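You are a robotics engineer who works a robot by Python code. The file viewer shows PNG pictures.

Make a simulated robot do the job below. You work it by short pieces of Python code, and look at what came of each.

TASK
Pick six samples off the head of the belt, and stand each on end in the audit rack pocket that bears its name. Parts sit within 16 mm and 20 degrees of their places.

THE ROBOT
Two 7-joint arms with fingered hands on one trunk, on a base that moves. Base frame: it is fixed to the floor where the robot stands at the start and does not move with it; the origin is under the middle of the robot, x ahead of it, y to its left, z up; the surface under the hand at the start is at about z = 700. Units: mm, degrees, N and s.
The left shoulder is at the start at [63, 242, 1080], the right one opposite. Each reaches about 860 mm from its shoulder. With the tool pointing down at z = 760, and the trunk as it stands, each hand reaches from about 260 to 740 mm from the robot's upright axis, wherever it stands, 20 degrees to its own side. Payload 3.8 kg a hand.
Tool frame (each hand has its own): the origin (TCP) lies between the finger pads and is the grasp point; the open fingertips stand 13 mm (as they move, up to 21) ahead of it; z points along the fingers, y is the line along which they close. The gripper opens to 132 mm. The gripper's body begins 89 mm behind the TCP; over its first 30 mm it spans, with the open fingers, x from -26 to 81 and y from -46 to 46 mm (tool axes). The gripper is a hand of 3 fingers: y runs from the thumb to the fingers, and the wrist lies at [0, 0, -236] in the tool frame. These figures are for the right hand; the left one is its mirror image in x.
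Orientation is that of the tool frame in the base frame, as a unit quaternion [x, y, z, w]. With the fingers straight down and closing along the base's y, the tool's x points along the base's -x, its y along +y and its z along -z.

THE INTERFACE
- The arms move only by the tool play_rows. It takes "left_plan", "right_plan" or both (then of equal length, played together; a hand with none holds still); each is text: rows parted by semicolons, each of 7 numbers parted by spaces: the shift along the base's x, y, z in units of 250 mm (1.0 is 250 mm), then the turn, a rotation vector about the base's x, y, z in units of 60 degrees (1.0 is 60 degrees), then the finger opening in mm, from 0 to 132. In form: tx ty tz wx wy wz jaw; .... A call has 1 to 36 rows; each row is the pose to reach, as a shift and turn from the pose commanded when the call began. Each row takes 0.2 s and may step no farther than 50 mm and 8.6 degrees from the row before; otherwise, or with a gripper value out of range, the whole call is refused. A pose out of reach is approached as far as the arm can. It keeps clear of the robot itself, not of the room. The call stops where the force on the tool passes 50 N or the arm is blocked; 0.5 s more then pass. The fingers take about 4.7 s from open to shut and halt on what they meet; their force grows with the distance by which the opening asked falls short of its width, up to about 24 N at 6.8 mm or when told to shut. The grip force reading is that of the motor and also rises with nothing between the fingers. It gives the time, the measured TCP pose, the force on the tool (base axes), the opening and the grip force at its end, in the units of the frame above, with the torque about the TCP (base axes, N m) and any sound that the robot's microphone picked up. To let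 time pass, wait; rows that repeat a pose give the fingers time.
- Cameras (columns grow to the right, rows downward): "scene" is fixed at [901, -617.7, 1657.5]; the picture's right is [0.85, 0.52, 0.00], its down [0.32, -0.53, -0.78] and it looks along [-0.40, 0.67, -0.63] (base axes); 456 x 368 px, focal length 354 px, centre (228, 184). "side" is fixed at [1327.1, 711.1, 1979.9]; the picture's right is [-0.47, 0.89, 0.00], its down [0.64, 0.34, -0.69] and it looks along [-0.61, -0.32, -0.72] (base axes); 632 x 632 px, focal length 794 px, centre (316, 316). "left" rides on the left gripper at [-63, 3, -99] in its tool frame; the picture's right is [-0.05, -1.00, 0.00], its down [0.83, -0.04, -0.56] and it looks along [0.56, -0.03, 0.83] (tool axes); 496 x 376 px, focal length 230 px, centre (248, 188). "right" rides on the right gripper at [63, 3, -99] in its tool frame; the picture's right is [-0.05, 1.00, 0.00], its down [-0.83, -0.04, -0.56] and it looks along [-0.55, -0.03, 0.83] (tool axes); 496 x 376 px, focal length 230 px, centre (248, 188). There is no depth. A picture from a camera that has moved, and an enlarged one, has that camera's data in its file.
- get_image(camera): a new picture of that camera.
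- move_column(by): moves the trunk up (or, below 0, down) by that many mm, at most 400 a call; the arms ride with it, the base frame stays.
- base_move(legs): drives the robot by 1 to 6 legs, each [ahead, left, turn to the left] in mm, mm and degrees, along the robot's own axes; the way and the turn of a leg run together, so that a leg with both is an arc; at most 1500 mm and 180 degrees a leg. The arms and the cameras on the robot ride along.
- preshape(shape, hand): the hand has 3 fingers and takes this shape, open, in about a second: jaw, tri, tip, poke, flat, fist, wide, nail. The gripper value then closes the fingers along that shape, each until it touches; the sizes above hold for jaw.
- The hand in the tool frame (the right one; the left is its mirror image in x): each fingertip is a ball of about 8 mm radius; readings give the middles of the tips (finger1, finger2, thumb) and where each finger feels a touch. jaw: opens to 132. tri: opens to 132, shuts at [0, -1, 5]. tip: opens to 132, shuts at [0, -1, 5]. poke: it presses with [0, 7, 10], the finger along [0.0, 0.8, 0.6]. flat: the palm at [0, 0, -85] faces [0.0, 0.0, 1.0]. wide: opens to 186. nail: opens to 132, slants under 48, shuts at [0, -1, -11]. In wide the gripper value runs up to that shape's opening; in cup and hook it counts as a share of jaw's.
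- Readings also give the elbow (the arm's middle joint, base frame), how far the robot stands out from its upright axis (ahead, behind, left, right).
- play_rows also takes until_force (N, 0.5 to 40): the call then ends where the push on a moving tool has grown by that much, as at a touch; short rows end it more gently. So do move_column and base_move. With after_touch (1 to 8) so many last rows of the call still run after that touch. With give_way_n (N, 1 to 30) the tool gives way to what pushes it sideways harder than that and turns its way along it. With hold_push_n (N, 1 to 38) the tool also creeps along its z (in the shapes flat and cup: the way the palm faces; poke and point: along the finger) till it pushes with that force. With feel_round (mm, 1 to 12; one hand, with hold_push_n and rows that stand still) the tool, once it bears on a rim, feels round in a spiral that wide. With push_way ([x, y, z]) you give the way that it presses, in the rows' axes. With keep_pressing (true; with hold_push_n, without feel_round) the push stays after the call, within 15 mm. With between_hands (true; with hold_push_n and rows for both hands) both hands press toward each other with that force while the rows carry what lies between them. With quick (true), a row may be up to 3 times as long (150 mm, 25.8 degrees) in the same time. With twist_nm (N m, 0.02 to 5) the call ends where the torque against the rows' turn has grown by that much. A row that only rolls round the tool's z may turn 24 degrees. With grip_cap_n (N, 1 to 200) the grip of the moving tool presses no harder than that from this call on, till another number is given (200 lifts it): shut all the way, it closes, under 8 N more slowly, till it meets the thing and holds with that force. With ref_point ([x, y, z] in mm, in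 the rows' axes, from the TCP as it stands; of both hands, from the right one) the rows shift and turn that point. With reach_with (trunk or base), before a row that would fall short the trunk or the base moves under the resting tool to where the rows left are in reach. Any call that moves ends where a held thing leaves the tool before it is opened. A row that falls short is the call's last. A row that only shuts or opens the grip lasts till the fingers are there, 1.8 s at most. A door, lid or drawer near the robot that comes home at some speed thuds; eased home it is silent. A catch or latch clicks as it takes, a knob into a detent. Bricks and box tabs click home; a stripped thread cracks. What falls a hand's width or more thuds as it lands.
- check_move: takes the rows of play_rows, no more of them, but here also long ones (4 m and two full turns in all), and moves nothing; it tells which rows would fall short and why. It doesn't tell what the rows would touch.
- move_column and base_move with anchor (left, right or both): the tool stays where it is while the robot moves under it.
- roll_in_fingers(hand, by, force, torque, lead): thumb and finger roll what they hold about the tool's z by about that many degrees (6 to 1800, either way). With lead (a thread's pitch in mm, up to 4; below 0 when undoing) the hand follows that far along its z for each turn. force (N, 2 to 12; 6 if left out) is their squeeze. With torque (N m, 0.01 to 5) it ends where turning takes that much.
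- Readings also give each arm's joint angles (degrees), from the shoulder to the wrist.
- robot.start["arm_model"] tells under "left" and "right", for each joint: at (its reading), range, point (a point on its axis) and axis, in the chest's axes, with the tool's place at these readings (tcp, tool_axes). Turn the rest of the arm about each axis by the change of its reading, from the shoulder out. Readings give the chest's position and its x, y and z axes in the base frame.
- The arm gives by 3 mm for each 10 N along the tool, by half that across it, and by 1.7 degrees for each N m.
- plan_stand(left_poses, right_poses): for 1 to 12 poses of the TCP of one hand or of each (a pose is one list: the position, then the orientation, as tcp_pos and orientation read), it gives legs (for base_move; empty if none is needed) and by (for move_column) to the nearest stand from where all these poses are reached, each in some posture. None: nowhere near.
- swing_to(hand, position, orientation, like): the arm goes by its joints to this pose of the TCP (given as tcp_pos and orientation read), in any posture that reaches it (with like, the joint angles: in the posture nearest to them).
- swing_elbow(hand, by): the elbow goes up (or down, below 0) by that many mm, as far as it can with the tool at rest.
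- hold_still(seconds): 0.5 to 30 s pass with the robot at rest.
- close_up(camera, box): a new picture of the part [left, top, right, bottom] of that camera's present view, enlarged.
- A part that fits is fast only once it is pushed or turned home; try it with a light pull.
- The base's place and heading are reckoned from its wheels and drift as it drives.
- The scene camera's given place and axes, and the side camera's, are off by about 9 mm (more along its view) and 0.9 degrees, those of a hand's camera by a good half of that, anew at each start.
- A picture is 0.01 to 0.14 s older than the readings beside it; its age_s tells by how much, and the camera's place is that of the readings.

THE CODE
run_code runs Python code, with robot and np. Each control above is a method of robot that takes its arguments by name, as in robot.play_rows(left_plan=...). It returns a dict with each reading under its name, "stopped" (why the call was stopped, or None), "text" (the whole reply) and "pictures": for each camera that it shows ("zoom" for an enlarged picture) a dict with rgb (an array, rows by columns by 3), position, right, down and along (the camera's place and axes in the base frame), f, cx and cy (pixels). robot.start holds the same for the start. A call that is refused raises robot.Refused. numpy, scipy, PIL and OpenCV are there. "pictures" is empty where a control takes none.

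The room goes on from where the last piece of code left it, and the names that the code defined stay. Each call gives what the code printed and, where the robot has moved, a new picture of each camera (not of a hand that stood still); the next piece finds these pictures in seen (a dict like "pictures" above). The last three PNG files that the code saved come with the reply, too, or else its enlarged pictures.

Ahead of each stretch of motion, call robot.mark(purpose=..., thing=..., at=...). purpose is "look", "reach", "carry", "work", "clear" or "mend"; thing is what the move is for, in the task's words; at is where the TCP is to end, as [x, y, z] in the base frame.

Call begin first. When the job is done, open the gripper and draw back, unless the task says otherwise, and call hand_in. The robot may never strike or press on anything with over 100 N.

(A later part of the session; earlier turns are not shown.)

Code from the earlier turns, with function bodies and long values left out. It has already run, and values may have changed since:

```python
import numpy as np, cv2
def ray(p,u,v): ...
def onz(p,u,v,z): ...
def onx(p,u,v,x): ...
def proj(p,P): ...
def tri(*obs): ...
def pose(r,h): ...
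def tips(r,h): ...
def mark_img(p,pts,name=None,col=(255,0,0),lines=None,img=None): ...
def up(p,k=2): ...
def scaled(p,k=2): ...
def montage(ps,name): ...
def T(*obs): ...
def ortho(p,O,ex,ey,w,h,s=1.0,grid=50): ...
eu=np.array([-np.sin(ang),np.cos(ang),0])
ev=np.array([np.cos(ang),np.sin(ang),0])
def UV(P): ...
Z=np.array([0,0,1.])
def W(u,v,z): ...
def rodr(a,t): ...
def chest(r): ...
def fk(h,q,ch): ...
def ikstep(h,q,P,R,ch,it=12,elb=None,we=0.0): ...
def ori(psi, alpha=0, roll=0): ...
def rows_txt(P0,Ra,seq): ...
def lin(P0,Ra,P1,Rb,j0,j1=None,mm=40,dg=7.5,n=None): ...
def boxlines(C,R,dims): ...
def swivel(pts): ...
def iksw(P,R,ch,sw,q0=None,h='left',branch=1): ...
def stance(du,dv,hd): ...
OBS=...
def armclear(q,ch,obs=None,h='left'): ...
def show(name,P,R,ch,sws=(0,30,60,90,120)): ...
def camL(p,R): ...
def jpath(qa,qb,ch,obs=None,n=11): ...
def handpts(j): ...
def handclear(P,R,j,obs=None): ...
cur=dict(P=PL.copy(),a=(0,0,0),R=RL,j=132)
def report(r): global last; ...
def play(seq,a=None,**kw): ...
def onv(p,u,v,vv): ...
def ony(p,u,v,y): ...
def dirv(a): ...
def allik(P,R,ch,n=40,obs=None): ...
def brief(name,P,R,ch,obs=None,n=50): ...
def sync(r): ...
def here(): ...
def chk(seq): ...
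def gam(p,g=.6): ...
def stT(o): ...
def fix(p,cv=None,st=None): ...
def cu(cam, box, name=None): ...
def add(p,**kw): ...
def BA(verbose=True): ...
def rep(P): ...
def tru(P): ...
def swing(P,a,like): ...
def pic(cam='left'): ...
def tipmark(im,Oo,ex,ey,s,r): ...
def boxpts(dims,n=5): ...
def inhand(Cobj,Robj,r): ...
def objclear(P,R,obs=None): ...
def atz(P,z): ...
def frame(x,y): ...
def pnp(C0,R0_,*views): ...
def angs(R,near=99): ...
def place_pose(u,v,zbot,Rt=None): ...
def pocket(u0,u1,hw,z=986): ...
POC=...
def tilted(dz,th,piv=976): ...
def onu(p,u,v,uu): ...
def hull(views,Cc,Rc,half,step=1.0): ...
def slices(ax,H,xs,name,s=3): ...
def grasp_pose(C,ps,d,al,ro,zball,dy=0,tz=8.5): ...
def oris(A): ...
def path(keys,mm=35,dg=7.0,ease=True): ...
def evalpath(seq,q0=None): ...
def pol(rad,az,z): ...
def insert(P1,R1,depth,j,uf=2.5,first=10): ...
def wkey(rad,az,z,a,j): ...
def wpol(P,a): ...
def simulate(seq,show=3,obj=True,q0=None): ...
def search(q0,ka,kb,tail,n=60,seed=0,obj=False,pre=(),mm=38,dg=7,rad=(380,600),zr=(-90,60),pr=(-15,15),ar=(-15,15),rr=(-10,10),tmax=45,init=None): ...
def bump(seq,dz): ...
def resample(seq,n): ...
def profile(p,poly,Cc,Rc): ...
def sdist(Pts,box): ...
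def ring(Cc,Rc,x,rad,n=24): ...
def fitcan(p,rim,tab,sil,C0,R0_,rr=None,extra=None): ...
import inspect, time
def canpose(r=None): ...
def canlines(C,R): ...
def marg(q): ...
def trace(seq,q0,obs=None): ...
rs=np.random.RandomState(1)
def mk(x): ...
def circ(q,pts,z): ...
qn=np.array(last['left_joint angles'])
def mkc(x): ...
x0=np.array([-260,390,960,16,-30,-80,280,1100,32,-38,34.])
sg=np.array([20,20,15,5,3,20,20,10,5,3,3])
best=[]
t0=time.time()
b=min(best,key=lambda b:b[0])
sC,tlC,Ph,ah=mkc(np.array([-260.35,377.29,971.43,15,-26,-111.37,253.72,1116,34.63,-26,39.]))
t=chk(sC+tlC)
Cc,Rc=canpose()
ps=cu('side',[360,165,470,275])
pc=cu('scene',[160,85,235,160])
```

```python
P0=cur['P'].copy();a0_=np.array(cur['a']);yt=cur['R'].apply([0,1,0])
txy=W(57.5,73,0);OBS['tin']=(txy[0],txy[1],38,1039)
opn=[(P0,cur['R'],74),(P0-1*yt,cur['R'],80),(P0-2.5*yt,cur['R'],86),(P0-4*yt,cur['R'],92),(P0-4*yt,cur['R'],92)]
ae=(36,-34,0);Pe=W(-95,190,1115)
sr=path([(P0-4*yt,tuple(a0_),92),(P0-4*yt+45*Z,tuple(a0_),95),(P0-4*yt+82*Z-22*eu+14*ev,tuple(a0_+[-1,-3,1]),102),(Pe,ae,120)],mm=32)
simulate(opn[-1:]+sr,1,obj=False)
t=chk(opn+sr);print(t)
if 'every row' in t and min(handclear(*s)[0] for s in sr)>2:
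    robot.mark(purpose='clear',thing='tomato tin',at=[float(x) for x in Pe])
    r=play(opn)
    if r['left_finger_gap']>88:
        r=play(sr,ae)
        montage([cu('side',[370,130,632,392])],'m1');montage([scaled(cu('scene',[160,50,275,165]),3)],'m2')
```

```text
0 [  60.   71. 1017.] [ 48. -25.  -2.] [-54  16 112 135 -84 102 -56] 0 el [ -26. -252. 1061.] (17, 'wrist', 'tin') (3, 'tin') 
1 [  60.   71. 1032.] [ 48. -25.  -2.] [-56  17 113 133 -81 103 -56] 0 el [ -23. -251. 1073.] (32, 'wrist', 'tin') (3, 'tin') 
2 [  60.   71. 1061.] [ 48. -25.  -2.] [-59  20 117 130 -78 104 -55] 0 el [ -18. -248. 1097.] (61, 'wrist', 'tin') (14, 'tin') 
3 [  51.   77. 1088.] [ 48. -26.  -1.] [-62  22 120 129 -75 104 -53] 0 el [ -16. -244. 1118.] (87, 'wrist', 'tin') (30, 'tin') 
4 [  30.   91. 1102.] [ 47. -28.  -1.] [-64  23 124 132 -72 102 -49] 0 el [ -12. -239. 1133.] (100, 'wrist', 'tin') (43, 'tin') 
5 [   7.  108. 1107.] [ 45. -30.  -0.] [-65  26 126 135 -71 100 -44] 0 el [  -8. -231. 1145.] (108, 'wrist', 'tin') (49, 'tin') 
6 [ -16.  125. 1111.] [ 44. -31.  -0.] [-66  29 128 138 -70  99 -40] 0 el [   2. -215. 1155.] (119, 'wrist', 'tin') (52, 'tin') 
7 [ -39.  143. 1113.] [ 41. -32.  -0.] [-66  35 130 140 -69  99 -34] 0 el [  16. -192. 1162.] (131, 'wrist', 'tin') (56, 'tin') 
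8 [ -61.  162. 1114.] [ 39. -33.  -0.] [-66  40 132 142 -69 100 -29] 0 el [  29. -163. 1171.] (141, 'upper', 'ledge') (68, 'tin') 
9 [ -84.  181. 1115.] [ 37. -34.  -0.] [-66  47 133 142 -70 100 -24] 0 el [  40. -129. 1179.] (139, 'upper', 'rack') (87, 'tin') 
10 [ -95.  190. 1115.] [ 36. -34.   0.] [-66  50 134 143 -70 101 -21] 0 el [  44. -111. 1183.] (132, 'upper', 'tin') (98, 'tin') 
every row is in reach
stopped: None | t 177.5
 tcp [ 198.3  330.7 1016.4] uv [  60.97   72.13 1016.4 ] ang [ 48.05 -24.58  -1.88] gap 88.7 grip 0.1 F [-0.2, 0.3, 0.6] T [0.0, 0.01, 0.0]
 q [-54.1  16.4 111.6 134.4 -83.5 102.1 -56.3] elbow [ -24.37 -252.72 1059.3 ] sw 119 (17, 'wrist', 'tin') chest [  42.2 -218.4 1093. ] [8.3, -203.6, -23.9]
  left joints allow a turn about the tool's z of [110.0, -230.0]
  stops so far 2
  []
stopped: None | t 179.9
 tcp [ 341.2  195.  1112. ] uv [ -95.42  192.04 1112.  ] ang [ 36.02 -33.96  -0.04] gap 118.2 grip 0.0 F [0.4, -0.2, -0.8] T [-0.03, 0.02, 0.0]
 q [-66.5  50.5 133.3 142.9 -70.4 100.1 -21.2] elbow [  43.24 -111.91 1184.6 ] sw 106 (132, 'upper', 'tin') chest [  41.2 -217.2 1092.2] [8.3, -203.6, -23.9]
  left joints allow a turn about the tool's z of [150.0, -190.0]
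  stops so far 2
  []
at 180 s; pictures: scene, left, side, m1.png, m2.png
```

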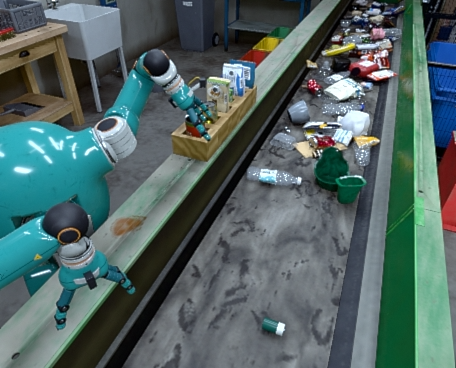

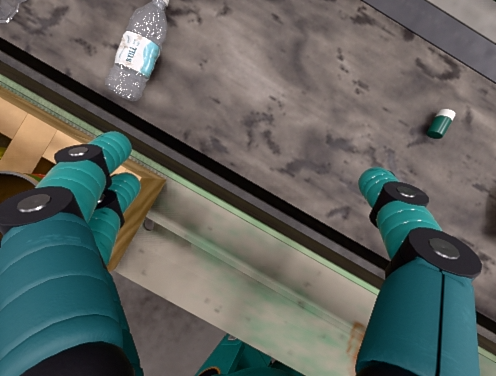

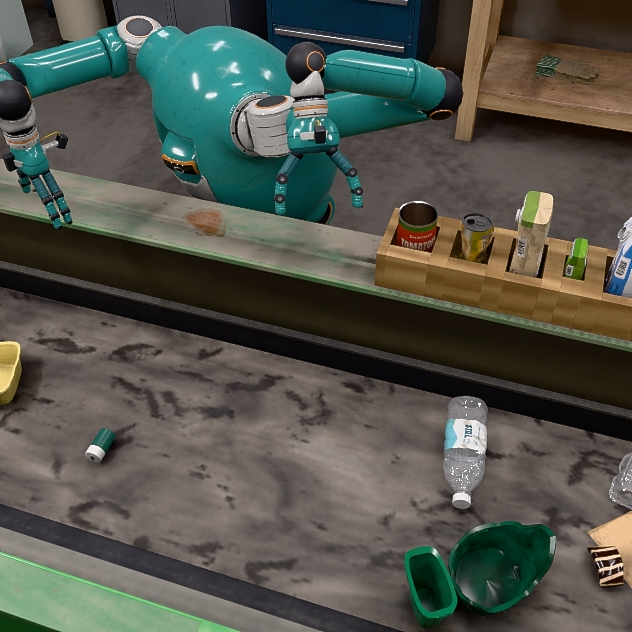

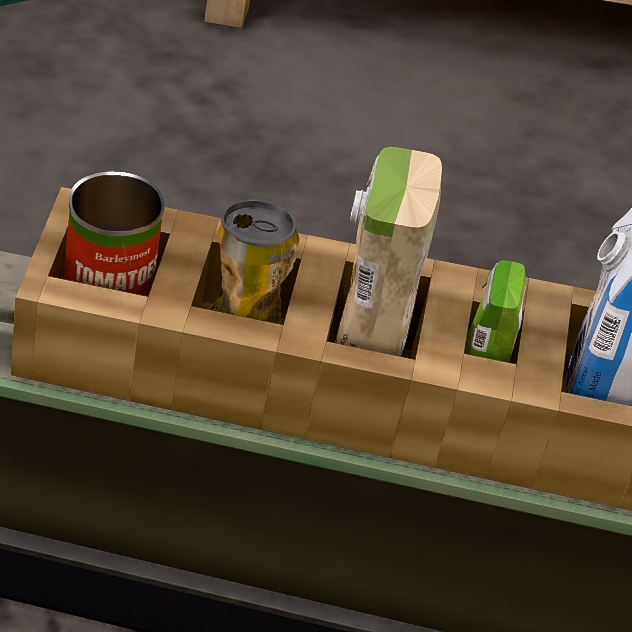

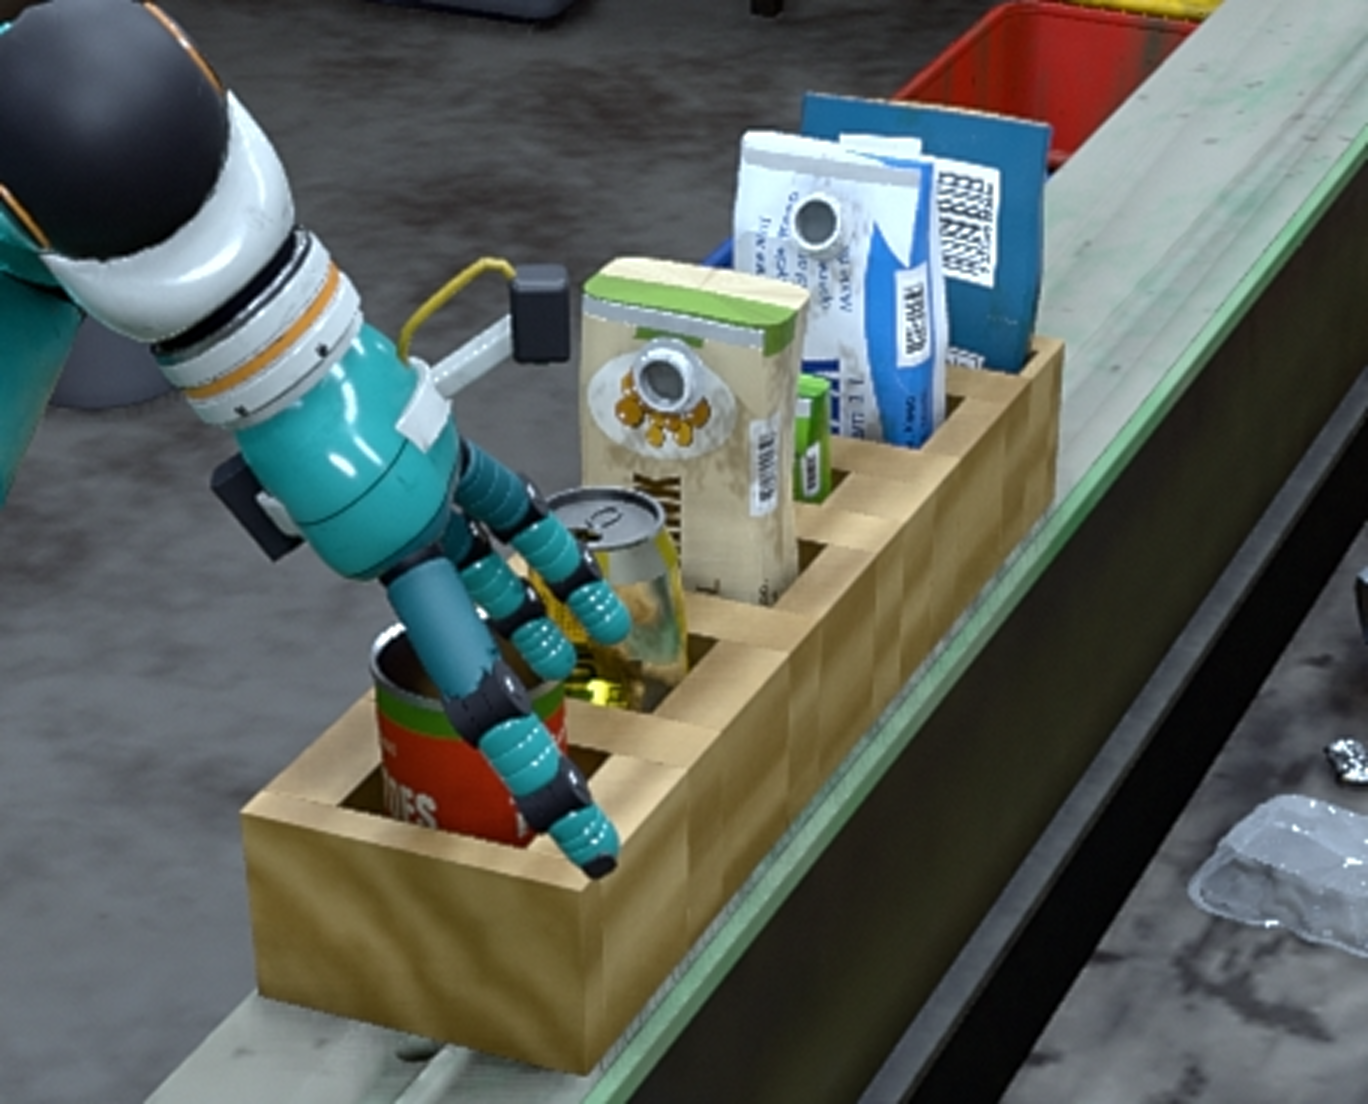

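```python
sp=robot.start['pictures']
montage([sp['side'],pic('side')],'m1');montage([scaled(sp['scene'],2),scaled(pic('scene'),2)],'m2')
```

```text
at 180 s; pictures: m1.png, m2.png
```

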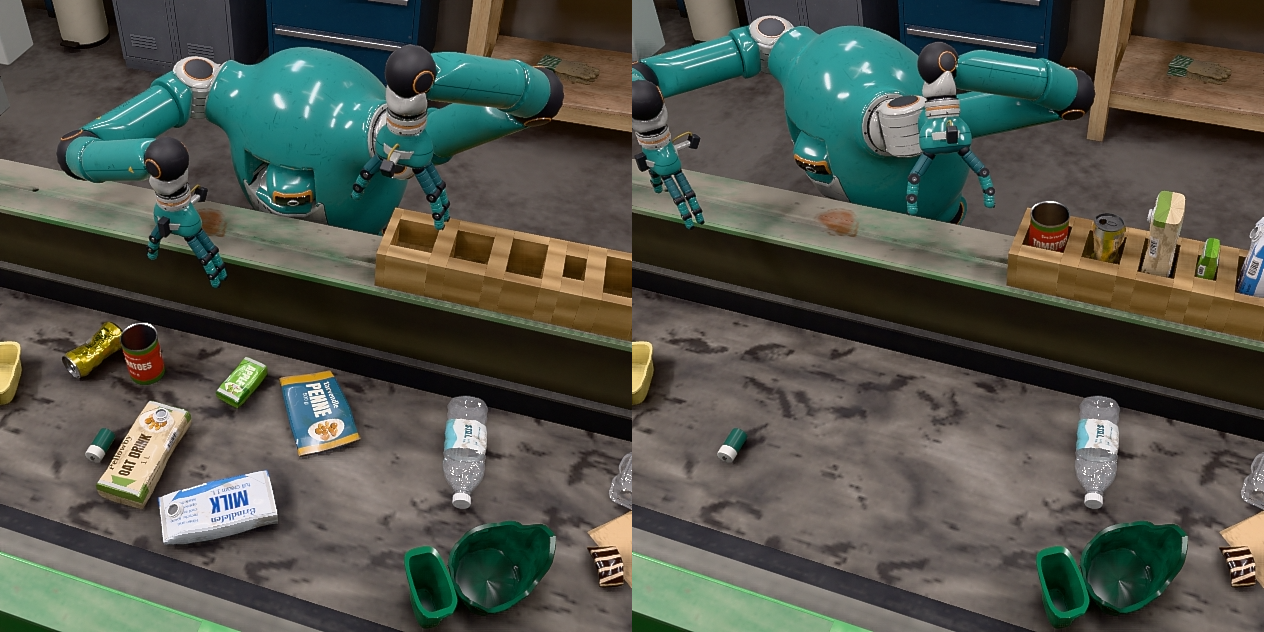

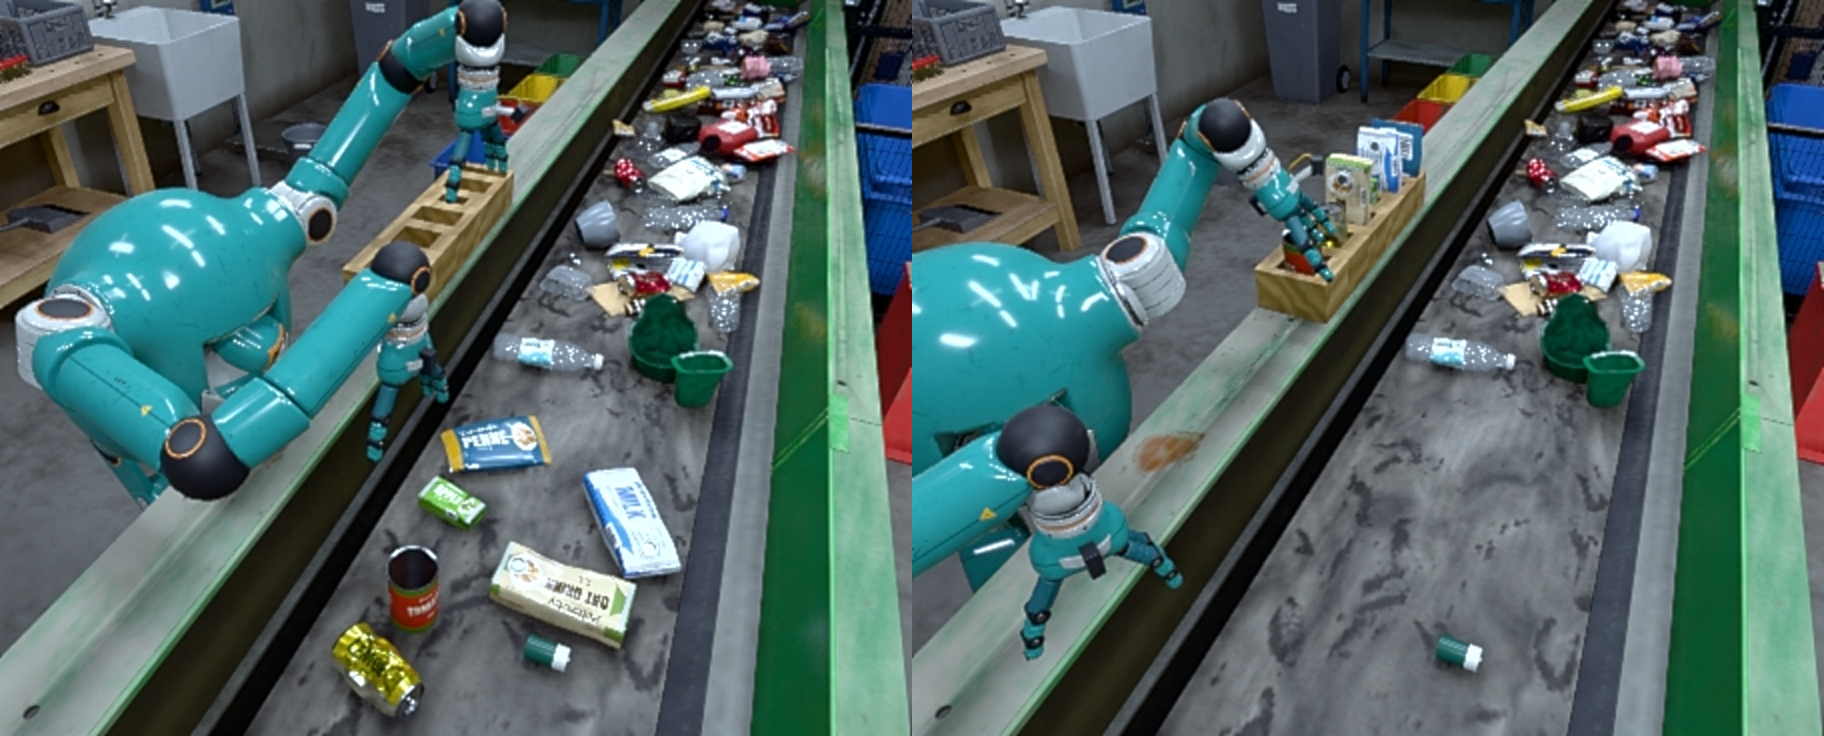

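Request:
hand_in()

```text
Handed in.
```

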